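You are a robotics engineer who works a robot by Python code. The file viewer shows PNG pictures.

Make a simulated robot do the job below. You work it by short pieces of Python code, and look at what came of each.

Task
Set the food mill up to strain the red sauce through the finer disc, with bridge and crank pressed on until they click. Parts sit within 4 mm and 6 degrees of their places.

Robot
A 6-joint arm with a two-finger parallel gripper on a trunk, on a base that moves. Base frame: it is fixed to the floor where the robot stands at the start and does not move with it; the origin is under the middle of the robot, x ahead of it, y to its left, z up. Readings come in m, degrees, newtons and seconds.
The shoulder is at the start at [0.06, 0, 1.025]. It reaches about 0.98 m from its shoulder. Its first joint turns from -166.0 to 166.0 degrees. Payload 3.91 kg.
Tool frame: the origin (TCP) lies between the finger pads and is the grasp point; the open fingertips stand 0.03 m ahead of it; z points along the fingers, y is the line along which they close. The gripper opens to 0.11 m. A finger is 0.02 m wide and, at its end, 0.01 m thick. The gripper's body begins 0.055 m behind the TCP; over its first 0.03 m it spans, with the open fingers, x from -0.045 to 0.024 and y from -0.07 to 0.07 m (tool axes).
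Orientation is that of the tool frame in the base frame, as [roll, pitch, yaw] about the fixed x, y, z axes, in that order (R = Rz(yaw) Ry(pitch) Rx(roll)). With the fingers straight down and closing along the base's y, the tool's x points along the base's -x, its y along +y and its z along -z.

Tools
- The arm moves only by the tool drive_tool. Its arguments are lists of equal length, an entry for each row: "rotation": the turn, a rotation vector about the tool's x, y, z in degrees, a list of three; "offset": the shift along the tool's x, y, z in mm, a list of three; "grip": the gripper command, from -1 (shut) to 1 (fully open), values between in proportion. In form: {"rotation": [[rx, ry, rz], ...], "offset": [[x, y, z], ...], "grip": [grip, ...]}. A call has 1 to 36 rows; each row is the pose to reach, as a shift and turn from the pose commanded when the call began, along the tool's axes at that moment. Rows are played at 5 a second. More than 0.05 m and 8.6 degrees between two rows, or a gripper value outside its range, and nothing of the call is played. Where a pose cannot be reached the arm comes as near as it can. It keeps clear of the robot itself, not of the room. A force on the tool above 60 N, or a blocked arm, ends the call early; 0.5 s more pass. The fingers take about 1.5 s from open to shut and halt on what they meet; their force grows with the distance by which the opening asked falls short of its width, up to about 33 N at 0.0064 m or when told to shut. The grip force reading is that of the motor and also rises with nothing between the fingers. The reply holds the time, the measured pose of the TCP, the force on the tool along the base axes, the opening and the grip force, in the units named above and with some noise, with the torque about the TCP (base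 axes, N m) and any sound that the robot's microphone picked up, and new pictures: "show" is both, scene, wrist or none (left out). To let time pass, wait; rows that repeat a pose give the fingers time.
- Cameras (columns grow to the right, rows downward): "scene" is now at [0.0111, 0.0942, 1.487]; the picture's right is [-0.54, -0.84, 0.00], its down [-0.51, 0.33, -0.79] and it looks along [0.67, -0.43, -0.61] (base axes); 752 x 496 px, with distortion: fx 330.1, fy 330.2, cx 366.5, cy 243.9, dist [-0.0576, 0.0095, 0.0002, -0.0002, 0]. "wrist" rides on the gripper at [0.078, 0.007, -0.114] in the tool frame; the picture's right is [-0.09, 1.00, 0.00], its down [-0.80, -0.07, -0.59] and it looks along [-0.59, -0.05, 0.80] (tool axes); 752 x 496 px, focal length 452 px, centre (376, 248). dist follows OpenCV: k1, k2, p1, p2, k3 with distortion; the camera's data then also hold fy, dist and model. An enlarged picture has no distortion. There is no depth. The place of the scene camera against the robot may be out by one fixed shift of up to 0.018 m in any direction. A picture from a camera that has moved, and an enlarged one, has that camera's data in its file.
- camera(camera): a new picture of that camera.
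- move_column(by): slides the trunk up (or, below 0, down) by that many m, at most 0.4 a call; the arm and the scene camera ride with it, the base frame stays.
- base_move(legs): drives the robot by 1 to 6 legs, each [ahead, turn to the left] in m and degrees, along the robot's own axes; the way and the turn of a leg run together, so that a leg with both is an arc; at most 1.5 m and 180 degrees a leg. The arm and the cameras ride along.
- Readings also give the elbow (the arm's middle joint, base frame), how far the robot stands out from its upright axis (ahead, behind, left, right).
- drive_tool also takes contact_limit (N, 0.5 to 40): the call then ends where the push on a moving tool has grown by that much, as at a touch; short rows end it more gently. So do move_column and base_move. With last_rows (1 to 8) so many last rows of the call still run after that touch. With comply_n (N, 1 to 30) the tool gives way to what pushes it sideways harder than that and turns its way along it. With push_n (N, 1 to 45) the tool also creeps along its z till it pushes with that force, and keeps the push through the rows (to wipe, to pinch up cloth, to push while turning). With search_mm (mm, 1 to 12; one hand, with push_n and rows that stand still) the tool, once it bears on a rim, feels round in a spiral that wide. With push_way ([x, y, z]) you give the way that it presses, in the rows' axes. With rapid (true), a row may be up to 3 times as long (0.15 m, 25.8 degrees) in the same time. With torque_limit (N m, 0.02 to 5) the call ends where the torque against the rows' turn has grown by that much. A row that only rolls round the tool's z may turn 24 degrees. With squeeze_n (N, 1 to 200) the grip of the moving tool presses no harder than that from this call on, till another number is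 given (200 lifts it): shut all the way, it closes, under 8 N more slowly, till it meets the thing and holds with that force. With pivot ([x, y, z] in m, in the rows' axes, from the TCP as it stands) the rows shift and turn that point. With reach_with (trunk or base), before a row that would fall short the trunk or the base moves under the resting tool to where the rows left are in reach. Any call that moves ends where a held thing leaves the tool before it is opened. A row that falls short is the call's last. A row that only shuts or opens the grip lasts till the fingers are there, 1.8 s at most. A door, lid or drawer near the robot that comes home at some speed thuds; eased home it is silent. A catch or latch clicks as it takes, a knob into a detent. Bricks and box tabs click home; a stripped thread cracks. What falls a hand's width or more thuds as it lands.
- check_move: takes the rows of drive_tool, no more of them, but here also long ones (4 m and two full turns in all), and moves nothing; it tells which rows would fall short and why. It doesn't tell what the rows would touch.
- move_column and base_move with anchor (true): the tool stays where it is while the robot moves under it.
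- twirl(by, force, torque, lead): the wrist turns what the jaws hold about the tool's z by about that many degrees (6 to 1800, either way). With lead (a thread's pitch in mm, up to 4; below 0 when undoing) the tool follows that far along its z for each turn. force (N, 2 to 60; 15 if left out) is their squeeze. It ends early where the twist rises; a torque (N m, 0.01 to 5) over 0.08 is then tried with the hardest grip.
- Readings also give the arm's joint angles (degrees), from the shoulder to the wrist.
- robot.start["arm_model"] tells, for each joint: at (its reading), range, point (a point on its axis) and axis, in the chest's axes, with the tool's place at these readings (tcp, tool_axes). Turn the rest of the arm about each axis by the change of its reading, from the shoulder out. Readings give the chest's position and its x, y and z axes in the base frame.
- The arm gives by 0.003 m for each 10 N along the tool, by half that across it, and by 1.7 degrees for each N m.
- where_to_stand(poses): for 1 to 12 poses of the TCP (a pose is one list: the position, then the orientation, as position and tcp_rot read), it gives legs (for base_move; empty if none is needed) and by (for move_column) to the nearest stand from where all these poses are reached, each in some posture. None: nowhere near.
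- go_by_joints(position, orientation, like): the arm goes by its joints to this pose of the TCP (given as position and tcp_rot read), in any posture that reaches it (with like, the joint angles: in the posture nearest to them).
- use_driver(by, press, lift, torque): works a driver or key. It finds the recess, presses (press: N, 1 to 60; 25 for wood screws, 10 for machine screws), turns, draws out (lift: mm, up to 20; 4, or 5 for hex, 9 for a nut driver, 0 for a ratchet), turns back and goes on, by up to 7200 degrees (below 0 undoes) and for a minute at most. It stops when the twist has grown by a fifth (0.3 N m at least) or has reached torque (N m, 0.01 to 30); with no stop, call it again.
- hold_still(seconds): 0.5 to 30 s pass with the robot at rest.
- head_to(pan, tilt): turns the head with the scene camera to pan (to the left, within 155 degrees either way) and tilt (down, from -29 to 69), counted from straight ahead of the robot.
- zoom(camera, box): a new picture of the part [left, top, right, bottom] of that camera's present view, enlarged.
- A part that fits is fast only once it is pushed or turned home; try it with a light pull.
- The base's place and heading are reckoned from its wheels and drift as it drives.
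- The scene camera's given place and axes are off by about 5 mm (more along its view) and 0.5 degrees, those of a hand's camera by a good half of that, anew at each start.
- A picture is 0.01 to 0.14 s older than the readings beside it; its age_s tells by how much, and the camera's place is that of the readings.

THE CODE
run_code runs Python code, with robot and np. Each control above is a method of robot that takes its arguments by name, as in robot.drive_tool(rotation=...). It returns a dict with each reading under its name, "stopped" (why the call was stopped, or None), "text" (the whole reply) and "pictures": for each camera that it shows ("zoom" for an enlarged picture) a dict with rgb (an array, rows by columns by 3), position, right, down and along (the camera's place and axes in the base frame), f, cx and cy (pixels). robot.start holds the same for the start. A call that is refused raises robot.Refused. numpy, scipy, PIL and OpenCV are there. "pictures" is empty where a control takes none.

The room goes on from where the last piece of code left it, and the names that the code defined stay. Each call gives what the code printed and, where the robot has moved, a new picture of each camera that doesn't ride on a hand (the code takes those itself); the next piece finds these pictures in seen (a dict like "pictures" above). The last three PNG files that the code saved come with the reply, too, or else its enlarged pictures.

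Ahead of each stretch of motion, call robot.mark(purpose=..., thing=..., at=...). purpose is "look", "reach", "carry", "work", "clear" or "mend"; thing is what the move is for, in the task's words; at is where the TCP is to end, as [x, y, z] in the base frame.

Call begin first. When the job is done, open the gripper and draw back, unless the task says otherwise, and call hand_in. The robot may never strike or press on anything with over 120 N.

Request:
begin()

```text
The code runs in /workdir/runs/start0.
clock: 0.0
position: [0.3155, -0.3344, 1.1862]
tcp_rot: [180.0, -0.1, -180.0]
force: [0.3, 0.3, -0.2]
wrist_torque: [0.01, 0.01, 0.02]
finger_gap: 0.1102
grasp_force: 0.0
joint angles: [52.6, 1.8, 0.0, 99.0, 0.0, 79.2, -52.6]
elbow: [0.0903, -0.0376, 1.4264]
trunk travel left (down, up): [-0.45, 0.16]
robot x, y, heading: [0.0019, 0.0007, -0.0]
stands out: [0.37, 0.26, 0.263, 0.404]
chest position: [-0.0007, -0.0009, 1.0258]
chest axes: [[1.0, 0.0001, 0.0], [-0.0001, 1.0, 0.0], [0.0, 0.0, 1.0]]
head pan, tilt: [-32.5, 37.4]
at 0 s; pictures: scene
```

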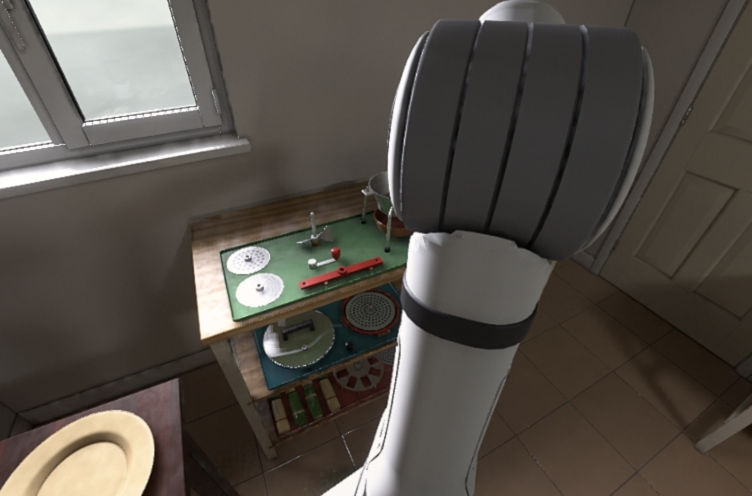

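```python
from PIL import Image
print(robot.start.keys())
print(robot.start['arm_model'])
for k,v in robot.start['pictures'].items():
    print(k,{a:b for a,b in v.items() if a!='rgb'})
z=robot.zoom(camera='scene',box=[200,160,420,330])
print({a:b for a,b in z['pictures']['zoom'].items() if a!='rgb'})
Image.fromarray(z['pictures']['zoom']['rgb']).save('a.png')
w=robot.camera(camera='wrist')
print({a:b for a,b in w['pictures']['wrist'].items() if a!='rgb'})
Image.fromarray(w['pictures']['wrist']['rgb']).save('b.png')
```

```text
dict_keys(['stopped', 'text', 'clock', 'position', 'tcp_rot', 'force', 'wrist_torque', 'finger_gap', 'grasp_force', 'joint angles', 'elbow', 'trunk travel left (down, up)', 'robot x, y, heading', 'stands out', 'chest position', 'chest axes', 'head pan, tilt', 'pictures', 'arm_model'])
{'at': [52.59, 1.8, 0.0, 98.96, -0.01, 79.23, -52.59], 'range': [[-164.0, 164.0], [-84.0, 118.0], [0.0, 0.0], [2.0, 147.0], [-164.0, 164.0], [-115.0, 115.0], [-172.0, 172.0]], 'point': [[0.06, 0.0, -0.1598], [0.06, 0.0, 0.0002], [0.0623, -0.003, 0.1201], [0.0906, -0.04, 0.3988], [0.1655, -0.138, 0.4138], [0.3156, -0.3343, 0.3668], [0.3156, -0.3343, 0.2968]], 'axis': [[0.0, 0.0, -1.0], [0.7943, 0.6075, 0.0], [0.0, 0.0, 0.0], [0.7943, 0.6075, 0.0], [0.5968, -0.7804, -0.1868], [0.7943, 0.6075, -0.0001], [-0.0001, -0.0001, -1.0]], 'slides': [False, False, False, False, False, False, False], 'tcp': [0.3156, -0.3344, 0.1618], 'tool_axes': [[-1.0, 0.0, 0.0001], [0.0, 1.0, -0.0001], [-0.0001, -0.0001, -1.0]]}
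scene {'position': array([0.0111, 0.0942, 1.487 ]), 'right': array([-0.5374, -0.8433,  0.    ]), 'down': array([-0.5123,  0.3264, -0.7944]), 'along': array([ 0.6699, -0.4269, -0.6075]), 'f': 330.1, 'cx': 366.5, 'cy': 243.9, 'fy': 330.2, 'dist': array([-0.0576,  0.0095,  0.0002, -0.0002,  0.    ]), 'model': 'radial', 'age_s': 0.046}
wrist {'position': array([ 0.238 , -0.3289,  1.3011]), 'right': array([8.840e-02, 9.961e-01, 7.000e-04]), 'down': array([ 0.8019, -0.0715,  0.5933]), 'along': array([ 0.591 , -0.0519, -0.805 ]), 'f': 452.5, 'cx': 376.0, 'cy': 248.0, 'age_s': 0.03}
{'position': array([0.0111, 0.0942, 1.487 ]), 'right': array([-0.5374, -0.8433,  0.    ]), 'down': array([-0.5123,  0.3264, -0.7944]), 'along': array([ 0.6699, -0.4269, -0.6075]), 'f': 948.2, 'cx': 542.2, 'cy': 245.2, 'age_s': 0.046}
{'position': array([ 0.238 , -0.3289,  1.3011]), 'right': array([8.840e-02, 9.961e-01, 7.000e-04]), 'down': array([ 0.8019, -0.0715,  0.5933]), 'along': array([ 0.591 , -0.0519, -0.805 ]), 'f': 452.5, 'cx': 376.0, 'cy': 248.0, 'age_s': 0.03}
at 0 s; pictures: a.png, b.png
```

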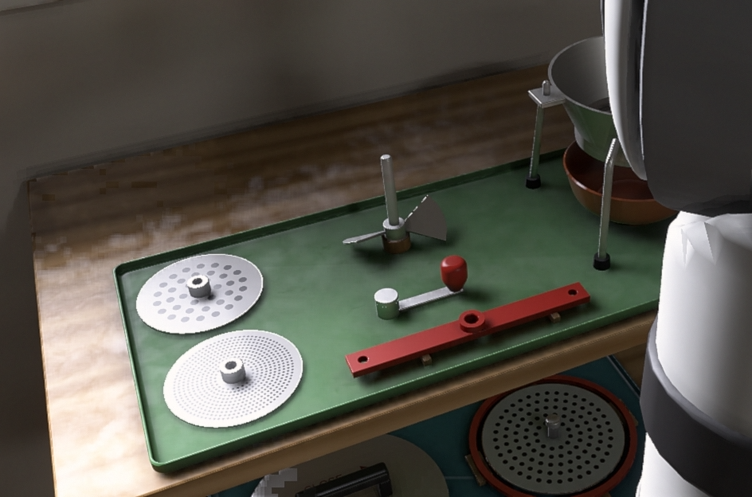

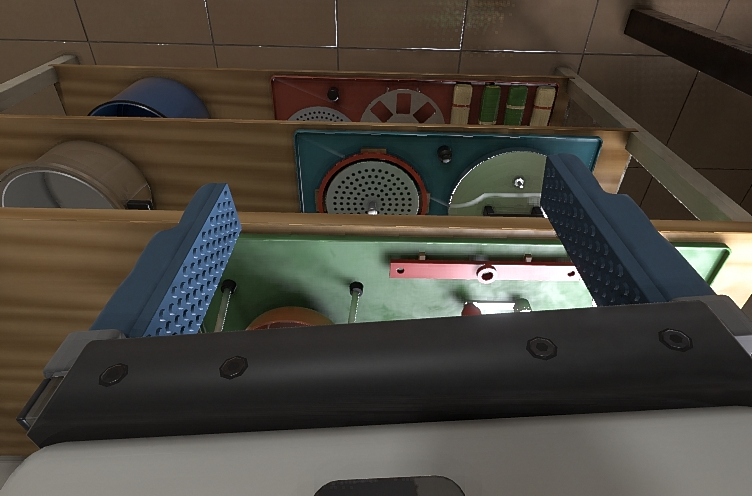

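```python
def zoom(cam,box,name=None):
    z=robot.zoom(camera=cam,box=box)['pictures']['zoom']
    if name: Image.fromarray(z['rgb']).save(name)
    return z
z1=zoom('scene',[220,235,310,315],'a.png')
z2=zoom('scene',[290,200,390,295],'b.png')
z3=zoom('scene',[340,160,430,260],'c.png')
for z in (z1,z2,z3): print(z['rgb'].shape,z['f'],z['cx'],z['cy'])
```

```text
(497, 752, 3) 2025.9 1005.4 55.1
(497, 752, 3) 1720.4 514.8 229.5
(497, 752, 3) 1632.7 283.7 417.4
at 0 s; pictures: a.png, b.png, c.png
```

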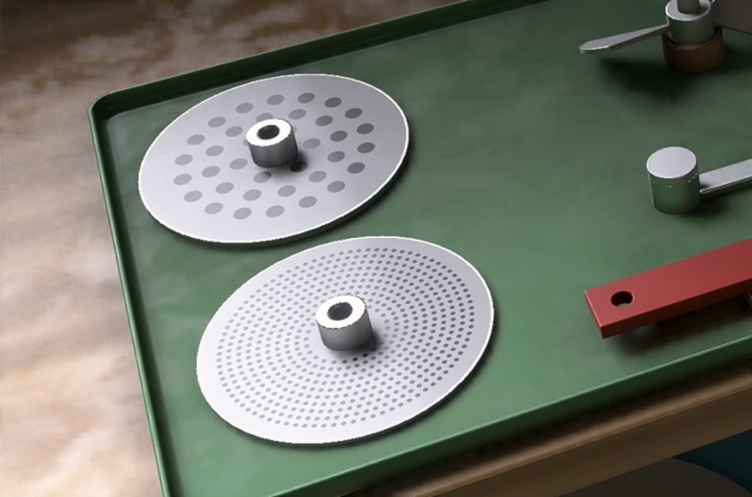

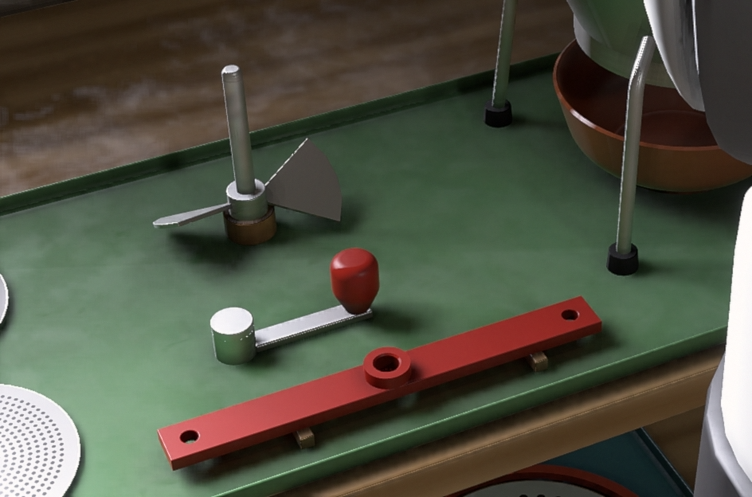

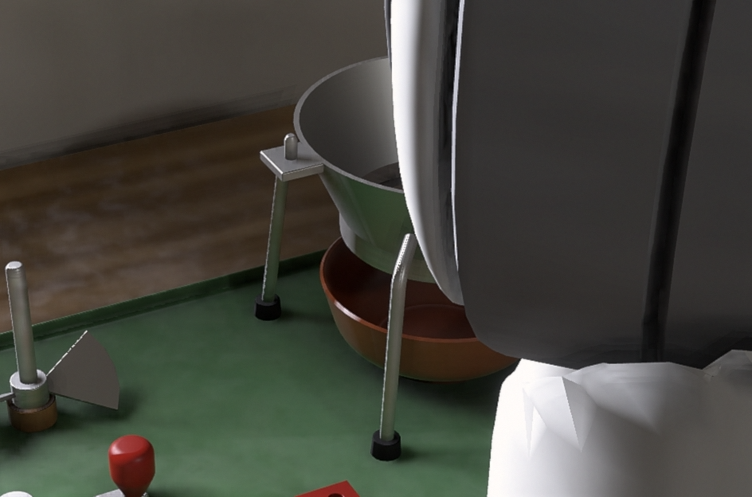

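```python
import cv2
from scipy.spatial.transform import Rotation as Rot
np.set_printoptions(precision=4,suppress=True)
def ray(p,u,v):
    if 'dist' in p and p.get('dist') is not None:
        K=np.array([[p['f'],0,p['cx']],[0,p.get('fy',p['f']),p['cy']],[0,0,1]])
        x,y=cv2.undistortPoints(np.array([[[u,v]]],float),K,np.array(p['dist']))[0,0]
    else:
        x,y=(u-p['cx'])/p['f'],(v-p['cy'])/p['f']
    d=np.array(p['right'])*x+np.array(p['down'])*y+np.array(p['along'])
    return np.array(p['position']),d/np.linalg.norm(d)
def onz(p,u,v,z):
    o,d=ray(p,u,v); return o+d*(z-o[2])/d[2]
def tri(*obs):
    A=np.zeros((3,3));b=np.zeros(3);rs=[]
    for p,u,v in obs:
        o,d=ray(p,u,v);M=np.eye(3)-np.outer(d,d);A+=M;b+=M@o;rs.append((o,M))
    X=np.linalg.solve(A,b)
    return X,[round(float(np.linalg.norm(M@(X-o)))*1000,1) for o,M in rs]
def proj(p,X):
    X=np.atleast_2d(X)-np.array(p['position'])
    c=np.stack([X@p['right'],X@p['down'],X@p['along']],1)
    x,y=c[:,0]/c[:,2],c[:,1]/c[:,2]
    if p.get('dist') is not None:
        k1,k2,p1,p2,k3=p['dist'];r2=x*x+y*y;k=1+k1*r2+k2*r2*r2+k3*r2**3
        x,y=x*k+2*p1*x*y+p2*(r2+2*x*x),y*k+p1*(r2+2*y*y)+2*p2*x*y
    return np.stack([p['f']*x+p['cx'],p.get('fy',p['f'])*y+p['cy']],1)
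w1=zoom('wrist',[370,225,610,335],'a.png')
w2=zoom('wrist',[190,240,400,350],'b.png')
```

```text
at 0 s; pictures: a.png, b.png
```

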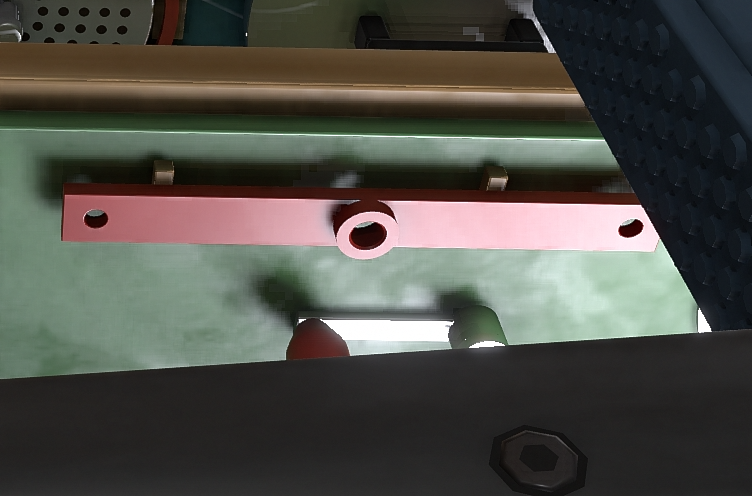

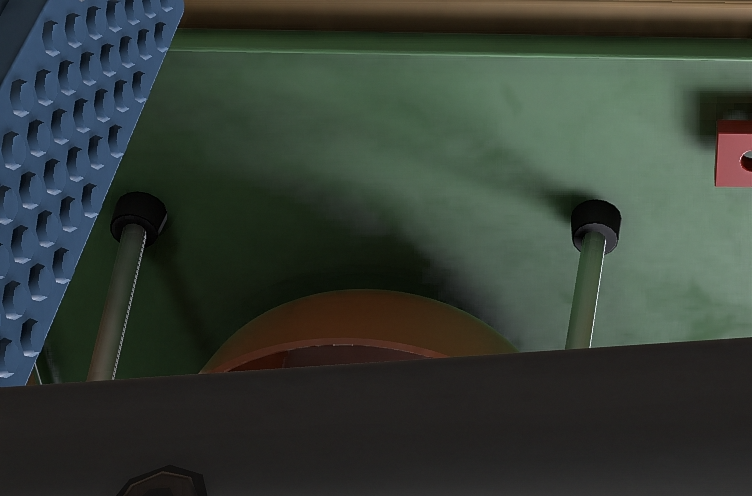

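```python
print('bridge L hole',tri((z2,189,436),(w1,631,228)))
print('bridge R hole',tri((z2,570,314),(w1,95,218)))
print('bridge C hole',tri((z2,387,362),(w1,367,235)))
print('foot',tri((z2,623,251),(w2,595,238)))
print('bridge corners',tri((z2,582,297),(w1,62,241)),tri((z2,602,320),(w1,63,196)))
```

```text
bridge L hole (array([ 0.6373, -0.1096,  0.8564]), [7.8, 7.8])
bridge R hole (array([ 0.6093, -0.3287,  0.8598]), [7.7, 7.7])
bridge C hole (array([ 0.6239, -0.2197,  0.865 ]), [7.7, 7.7])
foot (array([ 0.6442, -0.3896,  0.856 ]), [7.4, 7.4])
bridge corners (array([ 0.6195, -0.3431,  0.8595]), [6.8, 6.8]) (array([ 0.5958, -0.3408,  0.8603]), [7.1, 7.1])
at 0 s; pictures: none, as the robot has not moved
```

```python
S0=robot.start['pictures']['scene']
print('fine hub top',onz(z1,342,310,0.862))
print('fine disc edges',[onz(z1,u,v,0.846) for u,v in [(198,365),(493,312),(380,237),(310,443)]])
print('coarse hub',onz(z1,268,131,0.862))
print('rotor base',onz(z2,251,232,0.843))
print('crank hub',onz(z2,236,350,0.843),'knob',onz(z2,357,312,0.85))
print('feet',onz(z3,267,312,0.843),onz(z3,386,452,0.843))
print('cart corners',[onz(S0,u,v,0.84) for u,v in [(200,340),(192,222),(400,277)]])
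W0=w['pictures']['wrist']
print('wrist feet',onz(w2,595,238,0.856),onz(w2,136,228,0.856))
print('front edge',[onz(W0,u,v,0.84) for u,v in [(10,208),(740,221)]])
def pose(p,yaw): return list(p)+[180,0,180+yaw]
poses=[pose([0.67,0.0,0.86],-7),pose([0.74,-0.23,0.90],-7),pose([0.72,-0.48,0.92],-7),pose([0.72,-0.48,1.12],-7),pose([0.62,-0.22,0.86],83),pose([0.72,-0.48,1.05],83)]
r=robot.where_to_stand(poses=poses);print(r['text'])
```

```text
fine hub top [ 0.7014 -0.0027  0.862 ]
fine disc edges [array([0.7195, 0.0583, 0.846 ]), array([ 0.6816, -0.0617,  0.846 ]), array([ 0.7569, -0.0354,  0.846 ]), array([0.6493, 0.031 , 0.846 ])]
coarse hub [ 0.8411 -0.0114  0.862 ]
rotor base [ 0.8063 -0.2202  0.843 ]
crank hub [ 0.7114 -0.1655  0.843 ] knob [ 0.6965 -0.2353  0.85  ]
feet [ 0.8314 -0.4145  0.843 ] [ 0.6562 -0.3935  0.843 ]
cart corners [array([0.6206, 0.1735, 0.84  ]), array([1.1711, 0.0989, 0.84  ]), array([ 0.542 , -0.3575,  0.84  ])]
wrist feet [ 0.6345 -0.39    0.856 ] [ 0.6147 -0.5567  0.856 ]
front edge [array([ 0.4791, -0.7864,  0.84  ]), array([0.5753, 0.0849, 0.84  ])]
legs: [[0.0, -33.7], [0.2704, 0.0], [0.0, 33.7]]
by: 0.0
at 0 s; pictures: scene
```

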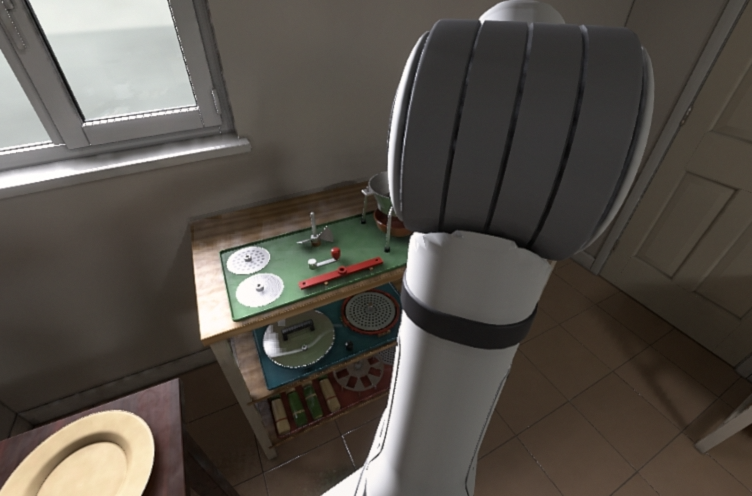

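```python
robot.mark(purpose='reach',thing='finer disc',at=[0.21,-0.52,1.186])
r=robot.base_move(legs=[[0.19,-40]]);print(r['text'])
r=robot.head_to(pan=20,tilt=42);print(r['text'])
S1=r['pictures']['scene']
```

```text
clock: 2.9
position: [0.1908, -0.5108, 1.1868]
tcp_rot: [180.0, 0.0, 138.9]
force: [-0.2, -0.3, 1.1]
wrist_torque: [-0.01, -0.01, 0.0]
finger_gap: 0.1102
grasp_force: 0.0
joint angles: [52.6, 1.8, 0.0, 98.9, 0.1, 79.3, -52.7]
elbow: [0.2125, -0.1418, 1.4226]
trunk travel left (down, up): [-0.45, 0.16]
robot x, y, heading: [0.173, -0.0532, -41.2]
stands out: [0.37, 0.26, 0.263, 0.405]
chest position: [0.1712, -0.0512, 1.0255]
chest axes: [[0.7533, -0.6576, -0.0002], [0.6576, 0.7533, 0.0], [0.0001, -0.0002, 1.0]]
head pan, tilt: [-32.5, 37.4]
clock: 4.5
position: [0.1906, -0.5106, 1.1869]
tcp_rot: [180.0, 0.0, 138.9]
force: [0.5, 0.5, -0.1]
wrist_torque: [-0.02, -0.02, 0.01]
finger_gap: 0.1102
grasp_force: 0.1
joint angles: [52.6, 1.8, 0.0, 98.9, 0.1, 79.3, -52.7]
elbow: [0.2125, -0.1418, 1.4226]
trunk travel left (down, up): [-0.45, 0.16]
robot x, y, heading: [0.1731, -0.0532, -41.2]
stands out: [0.37, 0.26, 0.269, 0.405]
chest position: [0.1711, -0.0511, 1.0255]
chest axes: [[0.7533, -0.6577, 0.0], [0.6577, 0.7533, 0.0], [0.0, 0.0, 1.0]]
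head pan, tilt: [20.0, 42.1]
at 4 s; pictures: scene
```

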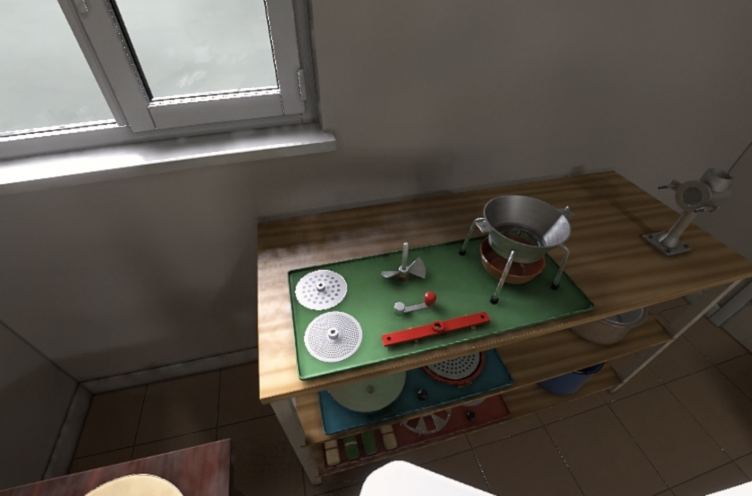

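```python
print({a:b for a,b in S1.items() if a!='rgb'})
m1=zoom('scene',[455,185,585,305],'a.png')
m2=zoom('scene',[370,235,450,320],'b.png')
m3=zoom('scene',[470,190,580,262],'c.png')
```

```text
{'position': array([0.3055, 0.0761, 1.4787]), 'right': array([-0.3611, -0.9325,  0.    ]), 'down': array([-0.6249,  0.242 , -0.7423]), 'along': array([ 0.6922, -0.268 , -0.6701]), 'f': 330.1, 'cx': 366.5, 'cy': 243.9, 'fy': 330.2, 'dist': array([-0.0576,  0.0095,  0.0002, -0.0002,  0.    ]), 'model': 'radial', 'age_s': 0.024}
at 4 s; pictures: a.png, b.png, c.png
```

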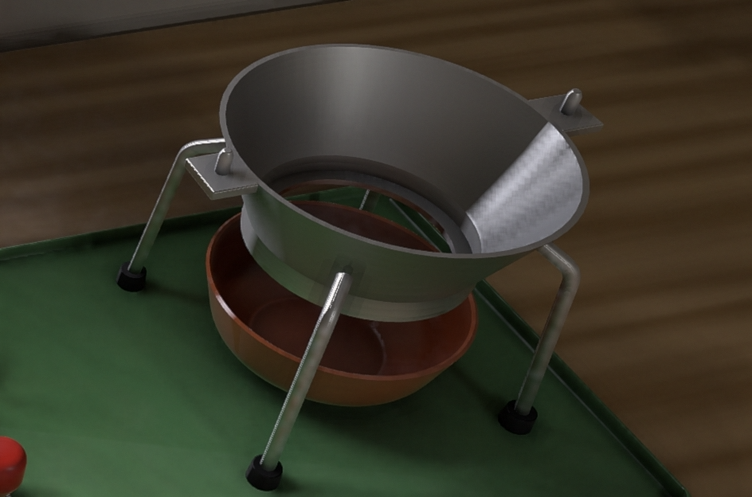

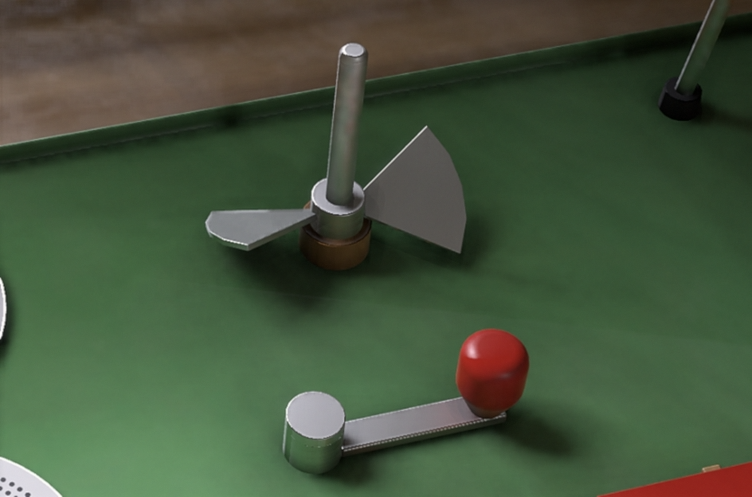

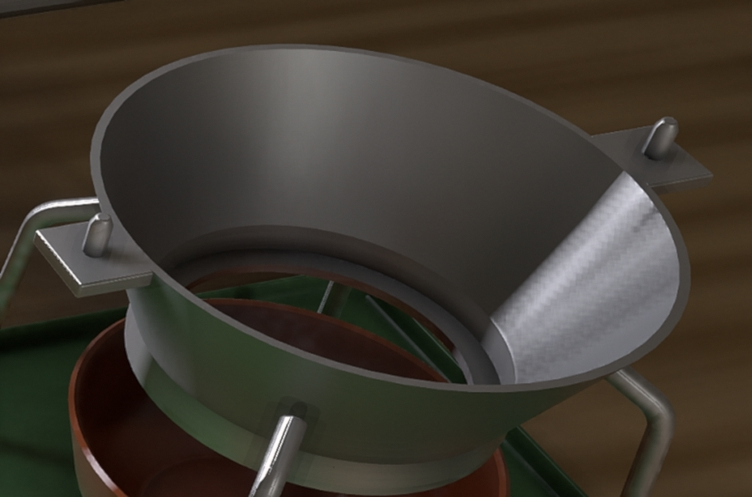

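```python
print('L pin top',tri((z3,291,136),(m3,100,217)))
print('ear corner',tri((z3,281,176),(m3,79,286)),tri((z3,260,151),(m3,35,231)))
print('shaft top',tri((z2,231,69),(m2,353,50)))
print('crank top',tri((z2,232,321),(m2,315,414)))
print('rotor hub top',tri((z2,246,189),(m2,338,197)))
print('foot',tri((z2,623,251),(m1,266,464)))
for zz in (0.99,1.0,1.01):
    print(zz,onz(m3,100,217,zz+0.016),onz(m3,668,121,zz+0.016))
```

```text
L pin top (array([ 0.7487, -0.3802,  1.027 ]), [1.1, 1.1])
ear corner (array([ 0.7334, -0.364 ,  1.0127]), [0.3, 0.3]) (array([ 0.762 , -0.3666,  1.015 ]), [1.0, 1.0])
shaft top (array([ 0.8112, -0.221 ,  0.9575]), [0.6, 0.6])
crank top (array([ 0.7165, -0.1664,  0.8598]), [0.8, 0.8])
rotor hub top (array([ 0.8098, -0.2208,  0.8728]), [0.8, 0.8])
foot (array([ 0.6606, -0.3959,  0.8497]), [0.8, 0.8])
0.99 [ 0.7686 -0.3999  1.006 ] [ 0.7404 -0.6337  1.006 ]
1.0 [ 0.7588 -0.3898  1.016 ] [ 0.7312 -0.6187  1.016 ]
1.01 [ 0.749  -0.3798  1.026 ] [ 0.722  -0.6037  1.026 ]
at 4 s; pictures: none, as the robot has not moved
```

```python
def Rtool(psi): return Rot.from_euler('xyz',[180,0,180+psi],degrees=True).as_matrix()
def Rof(r): return Rot.from_euler('xyz',r['tcp_rot'],degrees=True).as_matrix()
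# wrist camera in tool frame from the start readings
R0=Rof(w);p0=np.array(w['position'])
camT=R0.T@(W0['position']-p0);camR=R0.T@np.stack([W0['right'],W0['down'],W0['along']],1)
print(camT,camR)
def wcam(p,R):
    M=R@camR
    return dict(position=np.array(p)+R@camT,right=M[:,0],down=M[:,1],along=M[:,2],f=452.5,cx=376.,cy=248.)
last=r
def smooth(n):
    t=np.arange(1,n+1)/n
    return t*t*(3-2*t)
def rows_from(poses,grips,start=None):
    s=start or last
    p=np.array(s['position']);R=Rof(s)
    off=[(R.T@(np.array(q)-p)*1000).tolist() for q,_ in poses]
    rot=[Rot.from_matrix(R.T@Q).as_rotvec(degrees=True).tolist() for _,Q in poses]
    return dict(rotation=rot,offset=off,grip=[float(g) for g in grips])
def path(way,Rend,g0,g1,step=0.035,astep=6.5,start=None,n=None,gspan=(0,1),rspan=(0,1)):
    s=start or last
    P=np.array([s['position']]+[list(x) for x in way],float)
    # corner rounding
    for _ in range(3 if len(P)>2 else 0):
        Q=[P[0]]
        for i in range(len(P)-1):
            a,b=P[i],P[i+1]
            if i>0: Q.append(0.75*a+0.25*b)
            if i<len(P)-2: Q.append(0.25*a+0.75*b)
        Q.append(P[-1]);P=np.array(Q)
    d=np.r_[0,np.cumsum(np.linalg.norm(np.diff(P,axis=0),axis=1))]
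    R=Rof(s);rv=Rot.from_matrix(R.T@Rend).as_rotvec()
    if n is None: n=int(max(3,np.ceil(1.5*d[-1]/step),np.ceil(1.5*np.degrees(np.linalg.norm(rv))/astep/(rspan[1]-rspan[0]))))
    n=min(n,36)
    t=smooth(n)
    poses=[(np.array([np.interp(x*d[-1],d,P[:,k]) for k in range(3)]),R@Rot.from_rotvec(rv*np.clip((x-rspan[0])/(rspan[1]-rspan[0]),0,1)).as_matrix()) for x in t]
    grips=[g0+(g1-g0)*np.clip((x-gspan[0])/(gspan[1]-gspan[0]),0,1) for x in t]
    return poses,grips
def show(r):
    print('t',r['clock'],'pos',r['position'],'rot',r['tcp_rot'],'F',r['force'],'T',r['wrist_torque'],'gap',r['finger_gap'],'gf',r['grasp_force'],'stop',r['stopped'])
    print('  j',r['joint angles'],'chest',r['chest position'],{k:v for k,v in r.items() if 'sound' in k or 'heard' in k})
def drive(poses,grips,**kw):
    global last
    r=robot.drive_tool(**rows_from(poses,grips),**kw);last=r;show(r);return r
mc=np.array([0.722,-0.485,1.01]);pd=np.array([np.cos(np.radians(-97)),np.sin(np.radians(-97)),0])
ring=np.array([mc+0.093*np.array([np.cos(a),np.sin(a),0]) for a in np.linspace(0,2*np.pi,8,endpoint=False)])
for p,psi in [([0.68,-0.45,1.19],-38),([0.67,-0.46,1.20],-20),([0.67,-0.48,1.21],-7)]:
    c=wcam(p,Rtool(psi));print(psi,proj(c,[mc+0.113*pd,mc-0.113*pd,mc,mc-[0,0,.07]]).round(),proj(c,ring).round().T)
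```

```text
Traceback (most recent call last):
  File "code9", line 5, in <module>
    R0=Rof(w);p0=np.array(w['position'])
  File "code9", line 3, in Rof
    def Rof(r): return Rot.from_euler('xyz',r['tcp_rot'],degrees=True).as_matrix()
                                            ~^^^^^^^^^^^
KeyError: 'tcp_rot'
at 4 s; pictures: none, as the robot has not moved
```

```python
print(w.keys())
R0=Rof(robot.start);p0=np.array(robot.start['position'])
camT=R0.T@(W0['position']-p0);camR=R0.T@np.stack([W0['right'],W0['down'],W0['along']],1)
print(camT,camR)
def wcam(p,R):
    M=R@camR
    return dict(position=np.array(p)+R@camT,right=M[:,0],down=M[:,1],along=M[:,2],f=452.5,cx=376.,cy=248.)
last=r
def smooth(n):
    t=np.arange(1,n+1)/n
    return t*t*(3-2*t)
def rows_from(poses,grips,start=None):
    s=start or last
    p=np.array(s['position']);R=Rof(s)
    off=[(R.T@(np.array(q)-p)*1000).tolist() for q,_ in poses]
    rot=[Rot.from_matrix(R.T@Q).as_rotvec(degrees=True).tolist() for _,Q in poses]
    return dict(rotation=rot,offset=off,grip=[float(g) for g in grips])
def path(way,Rend,g0,g1,step=0.04,astep=7.5,start=None,n=None,gspan=(0,1),rspan=(0,1)):
    s=start or last
    P=np.array([s['position']]+[list(x) for x in way],float)
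    for _ in range(3 if len(P)>2 else 0):
        Q=[P[0]]
        for i in range(len(P)-1):
            a,b=P[i],P[i+1]
            if i>0: Q.append(0.75*a+0.25*b)
            if i<len(P)-2: Q.append(0.25*a+0.75*b)
        Q.append(P[-1]);P=np.array(Q)
    d=np.r_[0,np.cumsum(np.linalg.norm(np.diff(P,axis=0),axis=1))]
    R=Rof(s);rv=Rot.from_matrix(R.T@Rend).as_rotvec()
    if n is None: n=int(max(3,np.ceil(1.5*d[-1]/step),np.ceil(1.5*np.degrees(np.linalg.norm(rv))/astep/(rspan[1]-rspan[0]))))
    n=min(n,36)
    t=smooth(n)
    poses=[(np.array([np.interp(x*d[-1],d,P[:,k]) for k in range(3)]),R@Rot.from_rotvec(rv*np.clip((x-rspan[0])/(rspan[1]-rspan[0]),0,1)).as_matrix()) for x in t]
    grips=[g0+(g1-g0)*np.clip((x-gspan[0])/(gspan[1]-gspan[0]),0,1) for x in t]
    return poses,grips
def show(r):
    print('t',r['clock'],'pos',r['position'],'rot',r['tcp_rot'],'F',r['force'],'T',r['wrist_torque'],'gap',r['finger_gap'],'gf',r['grasp_force'],'stop',r['stopped'])
    print('  j',r['joint angles'],'chest',r['chest position'],{k:v for k,v in r.items() if 'sound' in k or 'heard' in k})
def drive(poses,grips,**kw):
    global last
    r=robot.drive_tool(**rows_from(poses,grips),**kw);last=r;show(r);return r
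mc=np.array([0.722,-0.485,1.01]);pd=np.array([np.cos(np.radians(-97)),np.sin(np.radians(-97)),0])
ring=np.array([mc+0.093*np.array([np.cos(a),np.sin(a),0]) for a in np.linspace(0,2*np.pi,8,endpoint=False)])
for p,psi in [([0.68,-0.45,1.19],-38),([0.67,-0.46,1.20],-20),([0.67,-0.48,1.21],-7)]:
    c=wcam(p,Rtool(psi));print(psi,proj(c,[mc+0.113*pd,mc-0.113*pd,mc,mc-[0,0,.07]]).round(),proj(c,ring).round().T)
    ps,gs=path([p],Rtool(psi),1,1)
    print(robot.check_move(**rows_from(ps,gs))['text'])
```

```text
dict_keys(['stopped', 'text', 'taken', 'pictures'])
[ 0.0777  0.0055 -0.1148] [[-0.0884 -0.8009 -0.5924]
 [ 0.9961 -0.0715 -0.0519]
 [-0.0009 -0.5947  0.804 ]]
-38 [[265. 229.]
 [533.  48.]
 [382. 149.]
 [381. 114.]] [[462. 514. 493. 389. 279. 248. 294. 377.]
 [230. 154.  53.  -1.  45. 145. 225. 255.]]
every row is in reach
-20 [[236. 191.]
 [536.  99.]
 [377. 148.]
 [377. 113.]] [[424. 492. 503. 429. 312. 248. 267. 339.]
 [243. 187.  92.  12.  18. 104. 195. 246.]]
every row is in reach
-7 [[234. 147.]
 [543. 121.]
 [386. 134.]
 [384. 102.]] [[407. 483. 515. 468. 356. 269. 265. 324.]
 [237. 195. 108.  16.  -8.  62. 159. 224.]]
every row is in reach
at 4 s; pictures: scene
```

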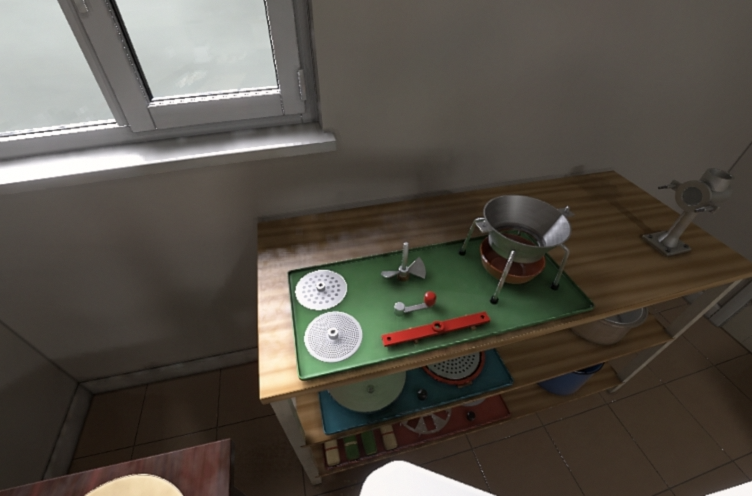

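```python
robot.mark(purpose='reach',thing='finer disc',at=[0.65,-0.425,1.19])
ps,gs=path([[0.45,-0.52,1.19],[0.65,-0.425,1.19]],Rtool(-36),1,1)
r=drive(ps,gs)
def snap(name=None):
    p=robot.camera(camera='wrist')['pictures']['wrist']
    p['tcp']=np.array(last['position']);p['R']=Rof(last)
    if name: Image.fromarray(p['rgb']).save(name)
    return p
def wz(box,name=None):
    p=zoom('wrist',box,name);p['tcp']=np.array(last['position']);p['R']=Rof(last);return p
A=snap('a.png')
print({a:b for a,b in A.items() if a!='rgb'})
```

```text
t 8.4 pos [0.6485, -0.4244, 1.1913] rot [179.7, 0.0, 143.9] F [0.5, 0.7, 0.3] T [0.0, 0.03, 0.01] gap 0.1102 gf 0.0 stop None
  j [-3.3, 20.3, 0.0, 74.1, 0.2, 85.6, -1.8] chest [0.1712, -0.051, 1.0255] {}
{'position': array([ 0.5888, -0.3742,  1.3057]), 'right': array([0.6567, 0.7541, 0.0036]), 'down': array([ 0.6054, -0.5301,  0.5937]), 'along': array([ 0.4497, -0.3878, -0.8046]), 'f': 452.5, 'cx': 376.0, 'cy': 248.0, 'age_s': 0.04, 'tcp': array([ 0.6485, -0.4244,  1.1913]), 'R': array([[-0.808 ,  0.5892,  0.0031],
       [ 0.5892,  0.808 ,  0.0042],
       [ 0.    ,  0.0052, -1.    ]])}
at 8 s; pictures: scene, a.png
```

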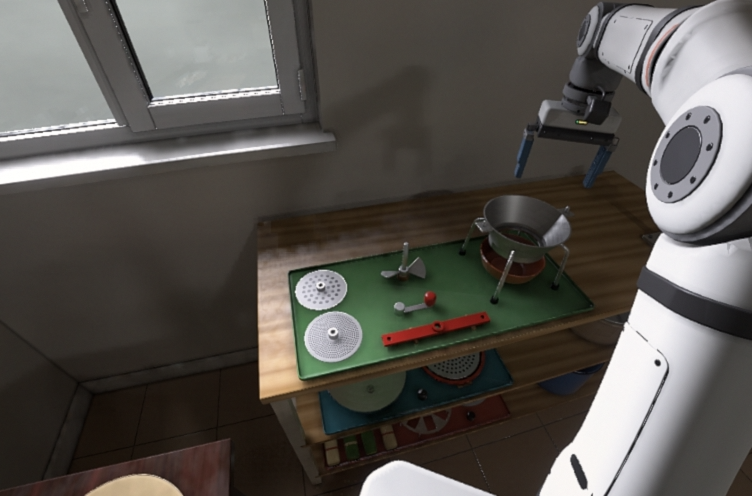

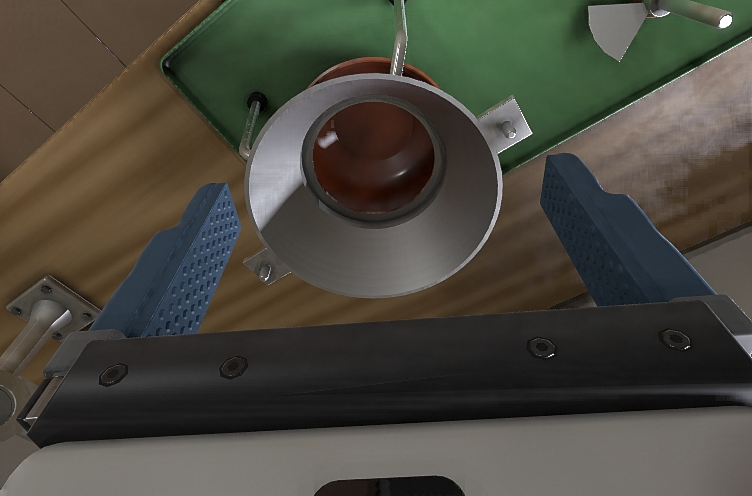

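```python
A_rim=wz([230,60,540,305],'a.png')
A_pl=wz([470,90,550,170],'b.png')
A_pr=wz([230,235,300,295],'c.png')
A_led=wz([290,85,460,240]);A_rot=wz([580,0,750,70]);A_sh=wz([690,0,750,40])
A_fl=wz([170,165,270,260]);A_fr=wz([510,135,610,230])
SA=zoom('scene',[500,90,640,215])
```

```text
at 8 s; pictures: a.png, b.png, c.png
```

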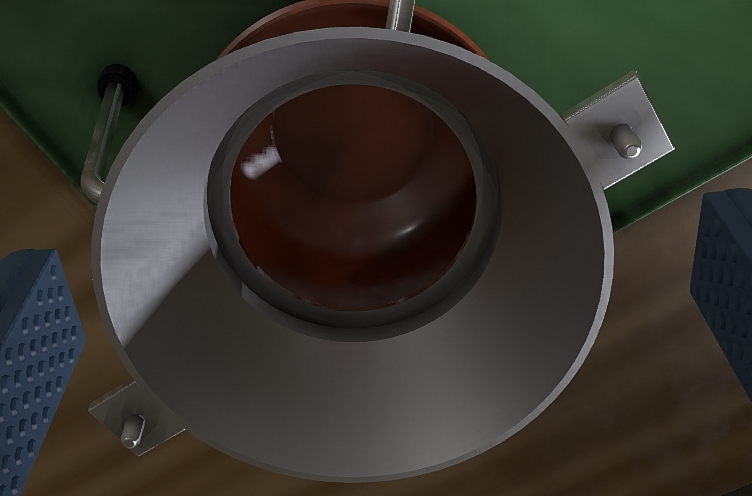

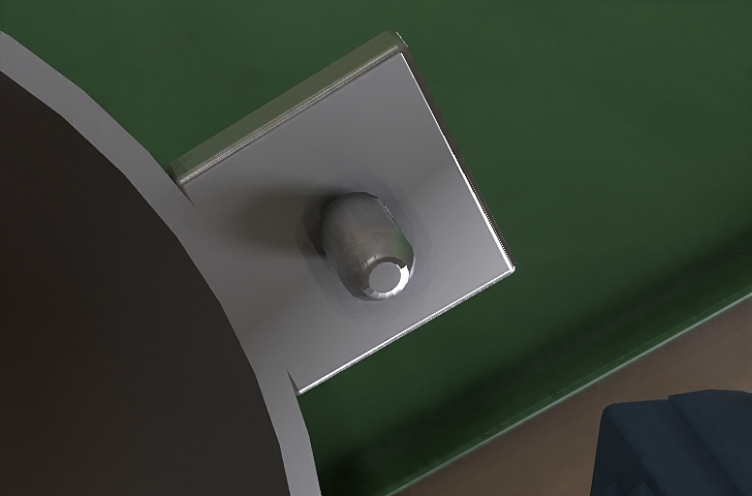

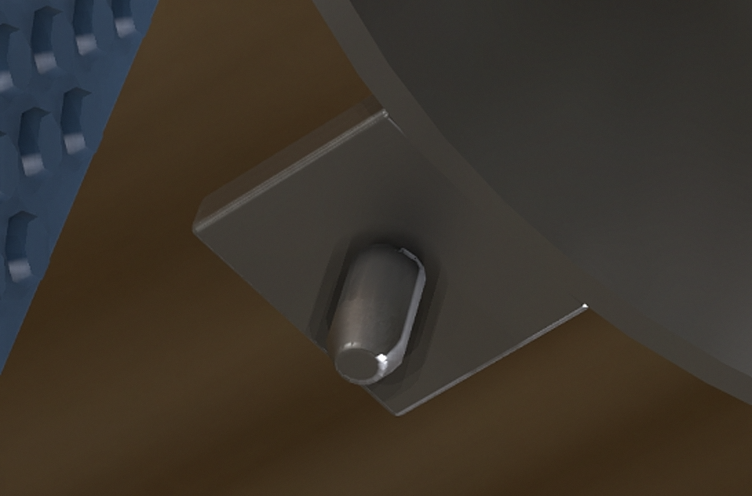

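```python
Image.fromarray(A_led['rgb']).save('a.png');Image.fromarray(A_rot['rgb']).save('b.png');Image.fromarray(SA['rgb']).save('c.png')
```

```text
at 8 s; pictures: a.png, b.png, c.png
```

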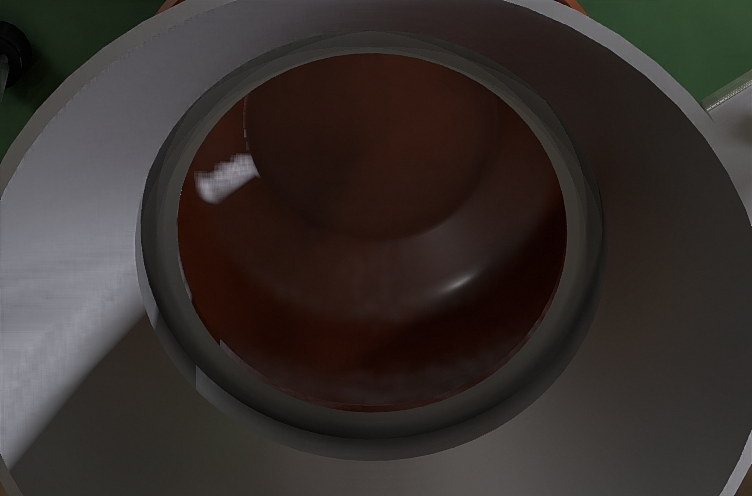

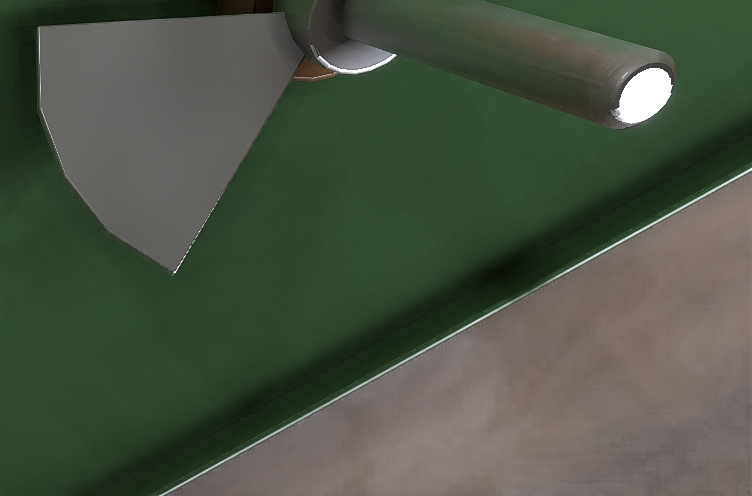

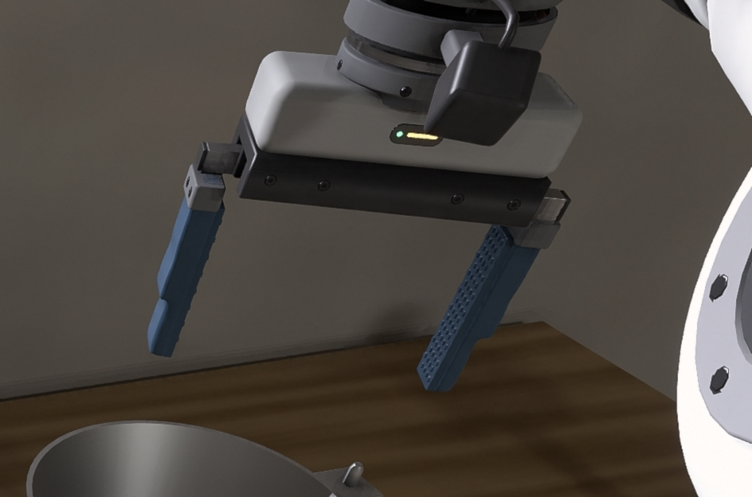

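```python
robot.mark(purpose='reach',thing='finer disc',at=[0.635,-0.2,1.10])
ps,gs=path([[0.635,-0.2,1.10]],Rtool(-12),1,1)
r=drive(ps,gs)
B=snap('a.png')
SB=zoom('scene',[330,140,560,300],'b.png')
```

```text
t 10.8 pos [0.6329, -0.2007, 1.0974] rot [-179.4, 0.0, 168.0] F [-0.1, 0.2, -0.1] T [0.0, 0.0, 0.03] gap 0.1102 gf 0.0 stop None
  j [-26.5, 5.8, 0.0, 108.3, -0.6, 65.9, -2.4] chest [0.171, -0.0509, 1.0256] {}
at 11 s; pictures: scene, a.png, b.png
```

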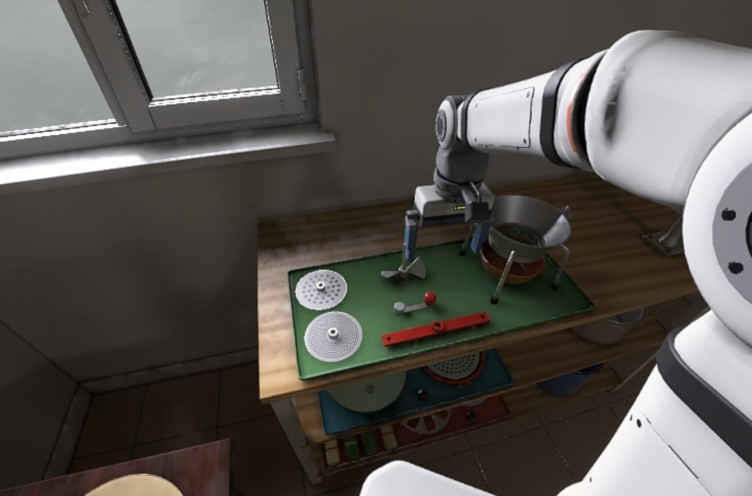

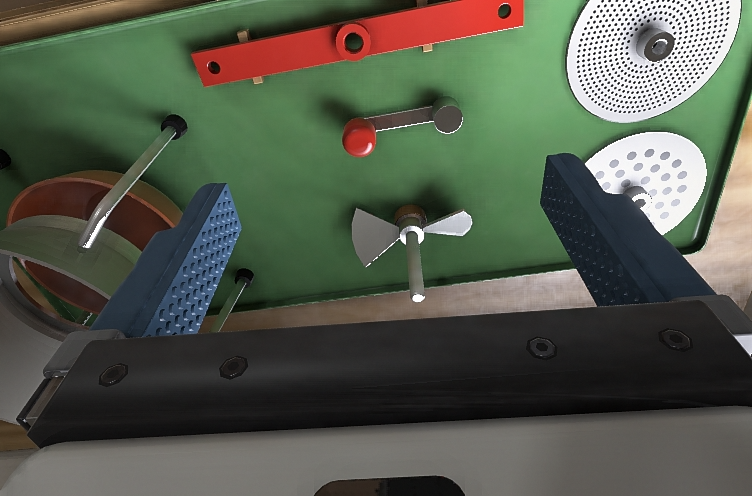

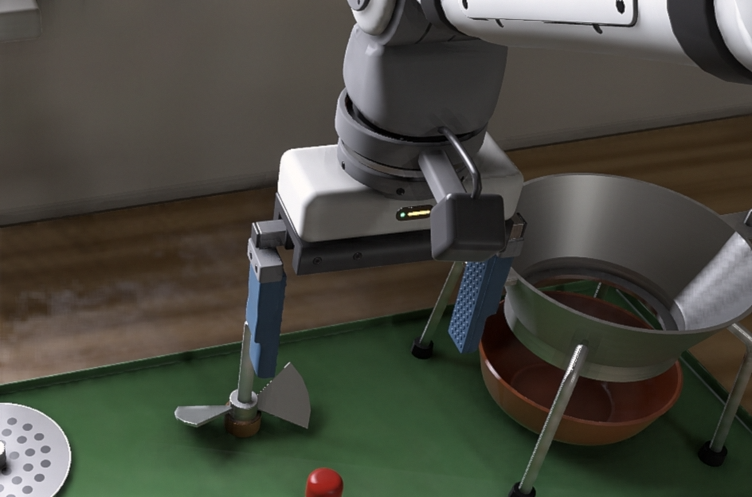

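```python
c=wcam(last['position'],Rof(last));print(c['position'],B['position'],c['along'],B['along'])
B_rot=wz([335,195,490,310],'a.png')
B_cr=wz([330,80,480,170],'b.png')
B_disc=wz([560,0,750,130],'c.png')
B_b1=wz([180,25,280,95]);B_b2=wz([310,5,400,70]);B_b3=wz([450,0,540,55]);B_mill=wz([0,100,260,340])
for q in (B_rot,B_cr,B_disc,B_mill):print(q['position'],q['along'])
```

```text
[ 0.5583 -0.178   1.2121] [ 0.5577 -0.1782  1.2113] [ 0.5669 -0.1822 -0.8034] [ 0.5672 -0.1821 -0.8032]
[ 0.5577 -0.1782  1.2113] [ 0.5672 -0.1821 -0.8032]
[ 0.5577 -0.1782  1.2113] [ 0.5672 -0.1821 -0.8032]
[ 0.5577 -0.1782  1.2113] [ 0.5672 -0.1821 -0.8032]
[ 0.5577 -0.1782  1.2113] [ 0.5672 -0.1821 -0.8032]
at 11 s; pictures: a.png, b.png, c.png
```

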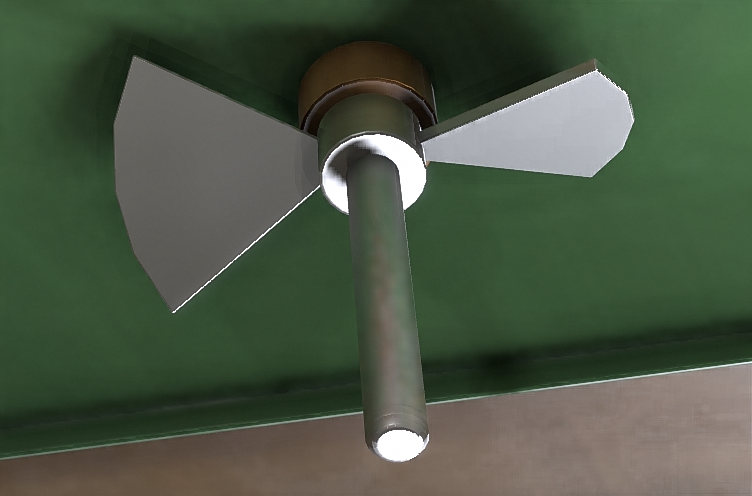

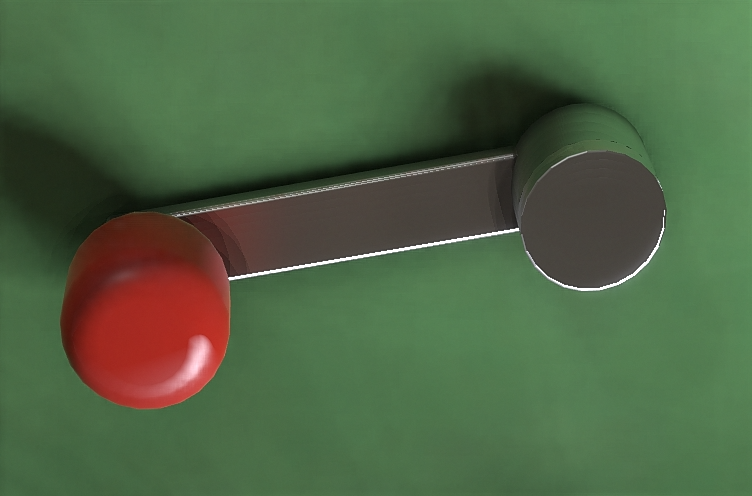

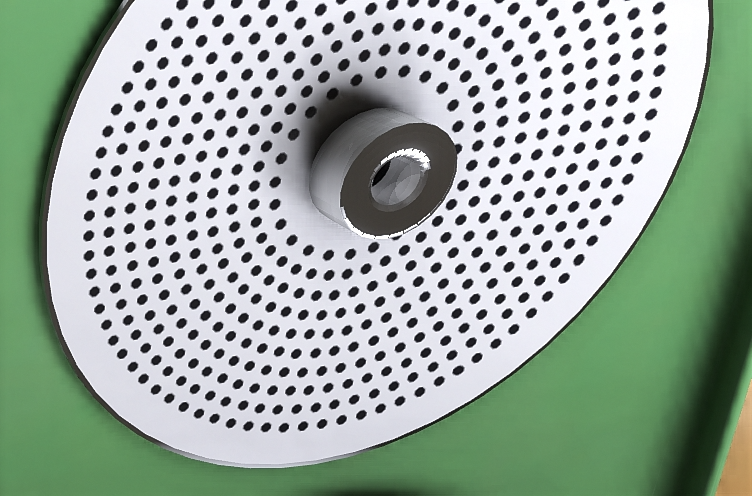

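```python
Image.fromarray(B_b1['rgb']).save('a.png');Image.fromarray(B_b2['rgb']).save('b.png');Image.fromarray(B_b3['rgb']).save('c.png')
```

```text
at 11 s; pictures: a.png, b.png, c.png
```

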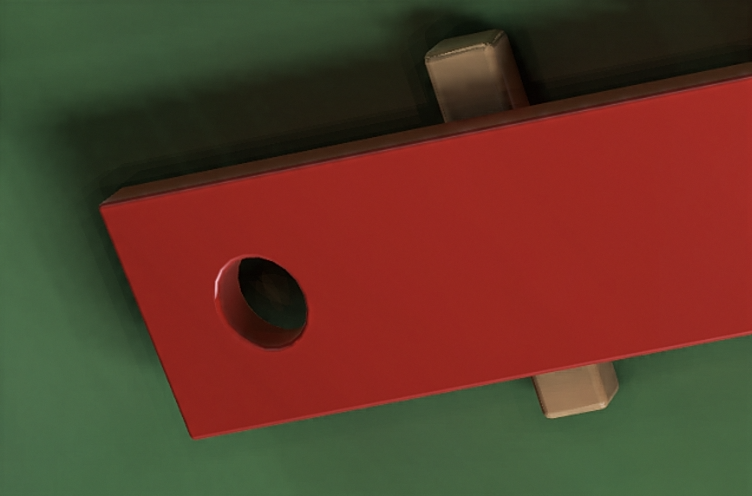

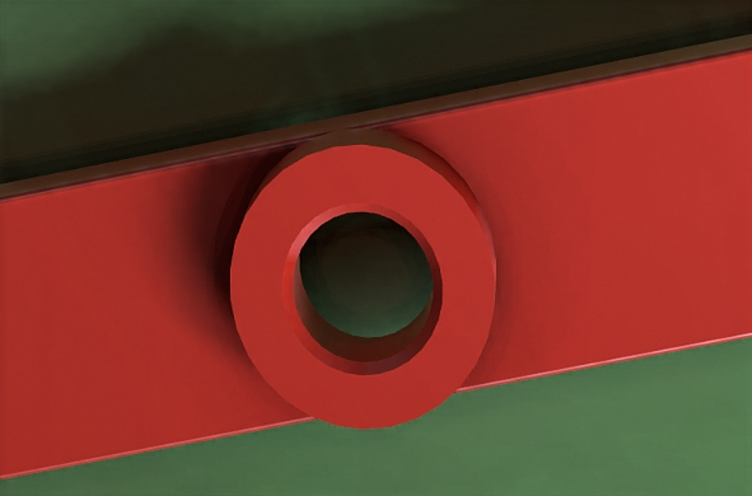

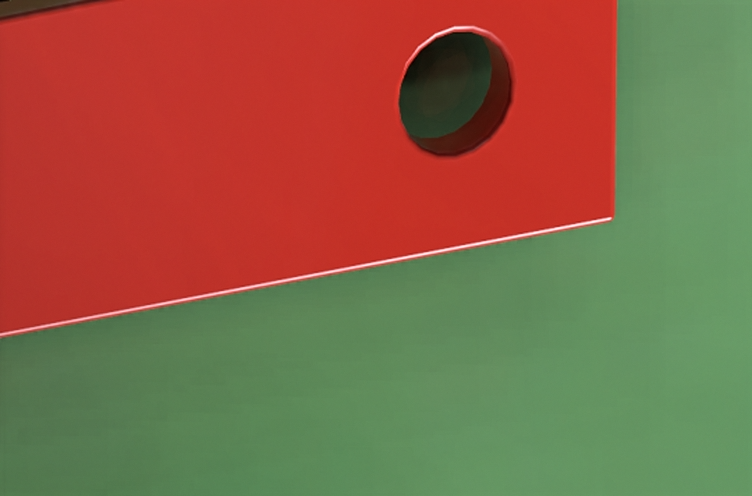

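```python
for q in (A,B): print(q['R'].T@(q['position']-q['tcp']))
s_br=zoom('scene',[375,290,500,360],'a.png')
s_d=zoom('scene',[285,265,385,365],'b.png')
im=np.hstack([A_fl['rgb'][:,130:620],A_fr['rgb'][:,130:620]]);Image.fromarray(im).save('c.png')
print(S1['position'],s_br['position'],S1['along'],s_br['along'])
```

```text
[ 0.0778  0.006  -0.1144]
[ 0.0782  0.0052 -0.114 ]
[0.3055 0.0761 1.4787] [0.3053 0.0764 1.4787] [ 0.6922 -0.268  -0.6701] [ 0.6923 -0.2681 -0.67  ]
at 11 s; pictures: a.png, b.png, c.png
```

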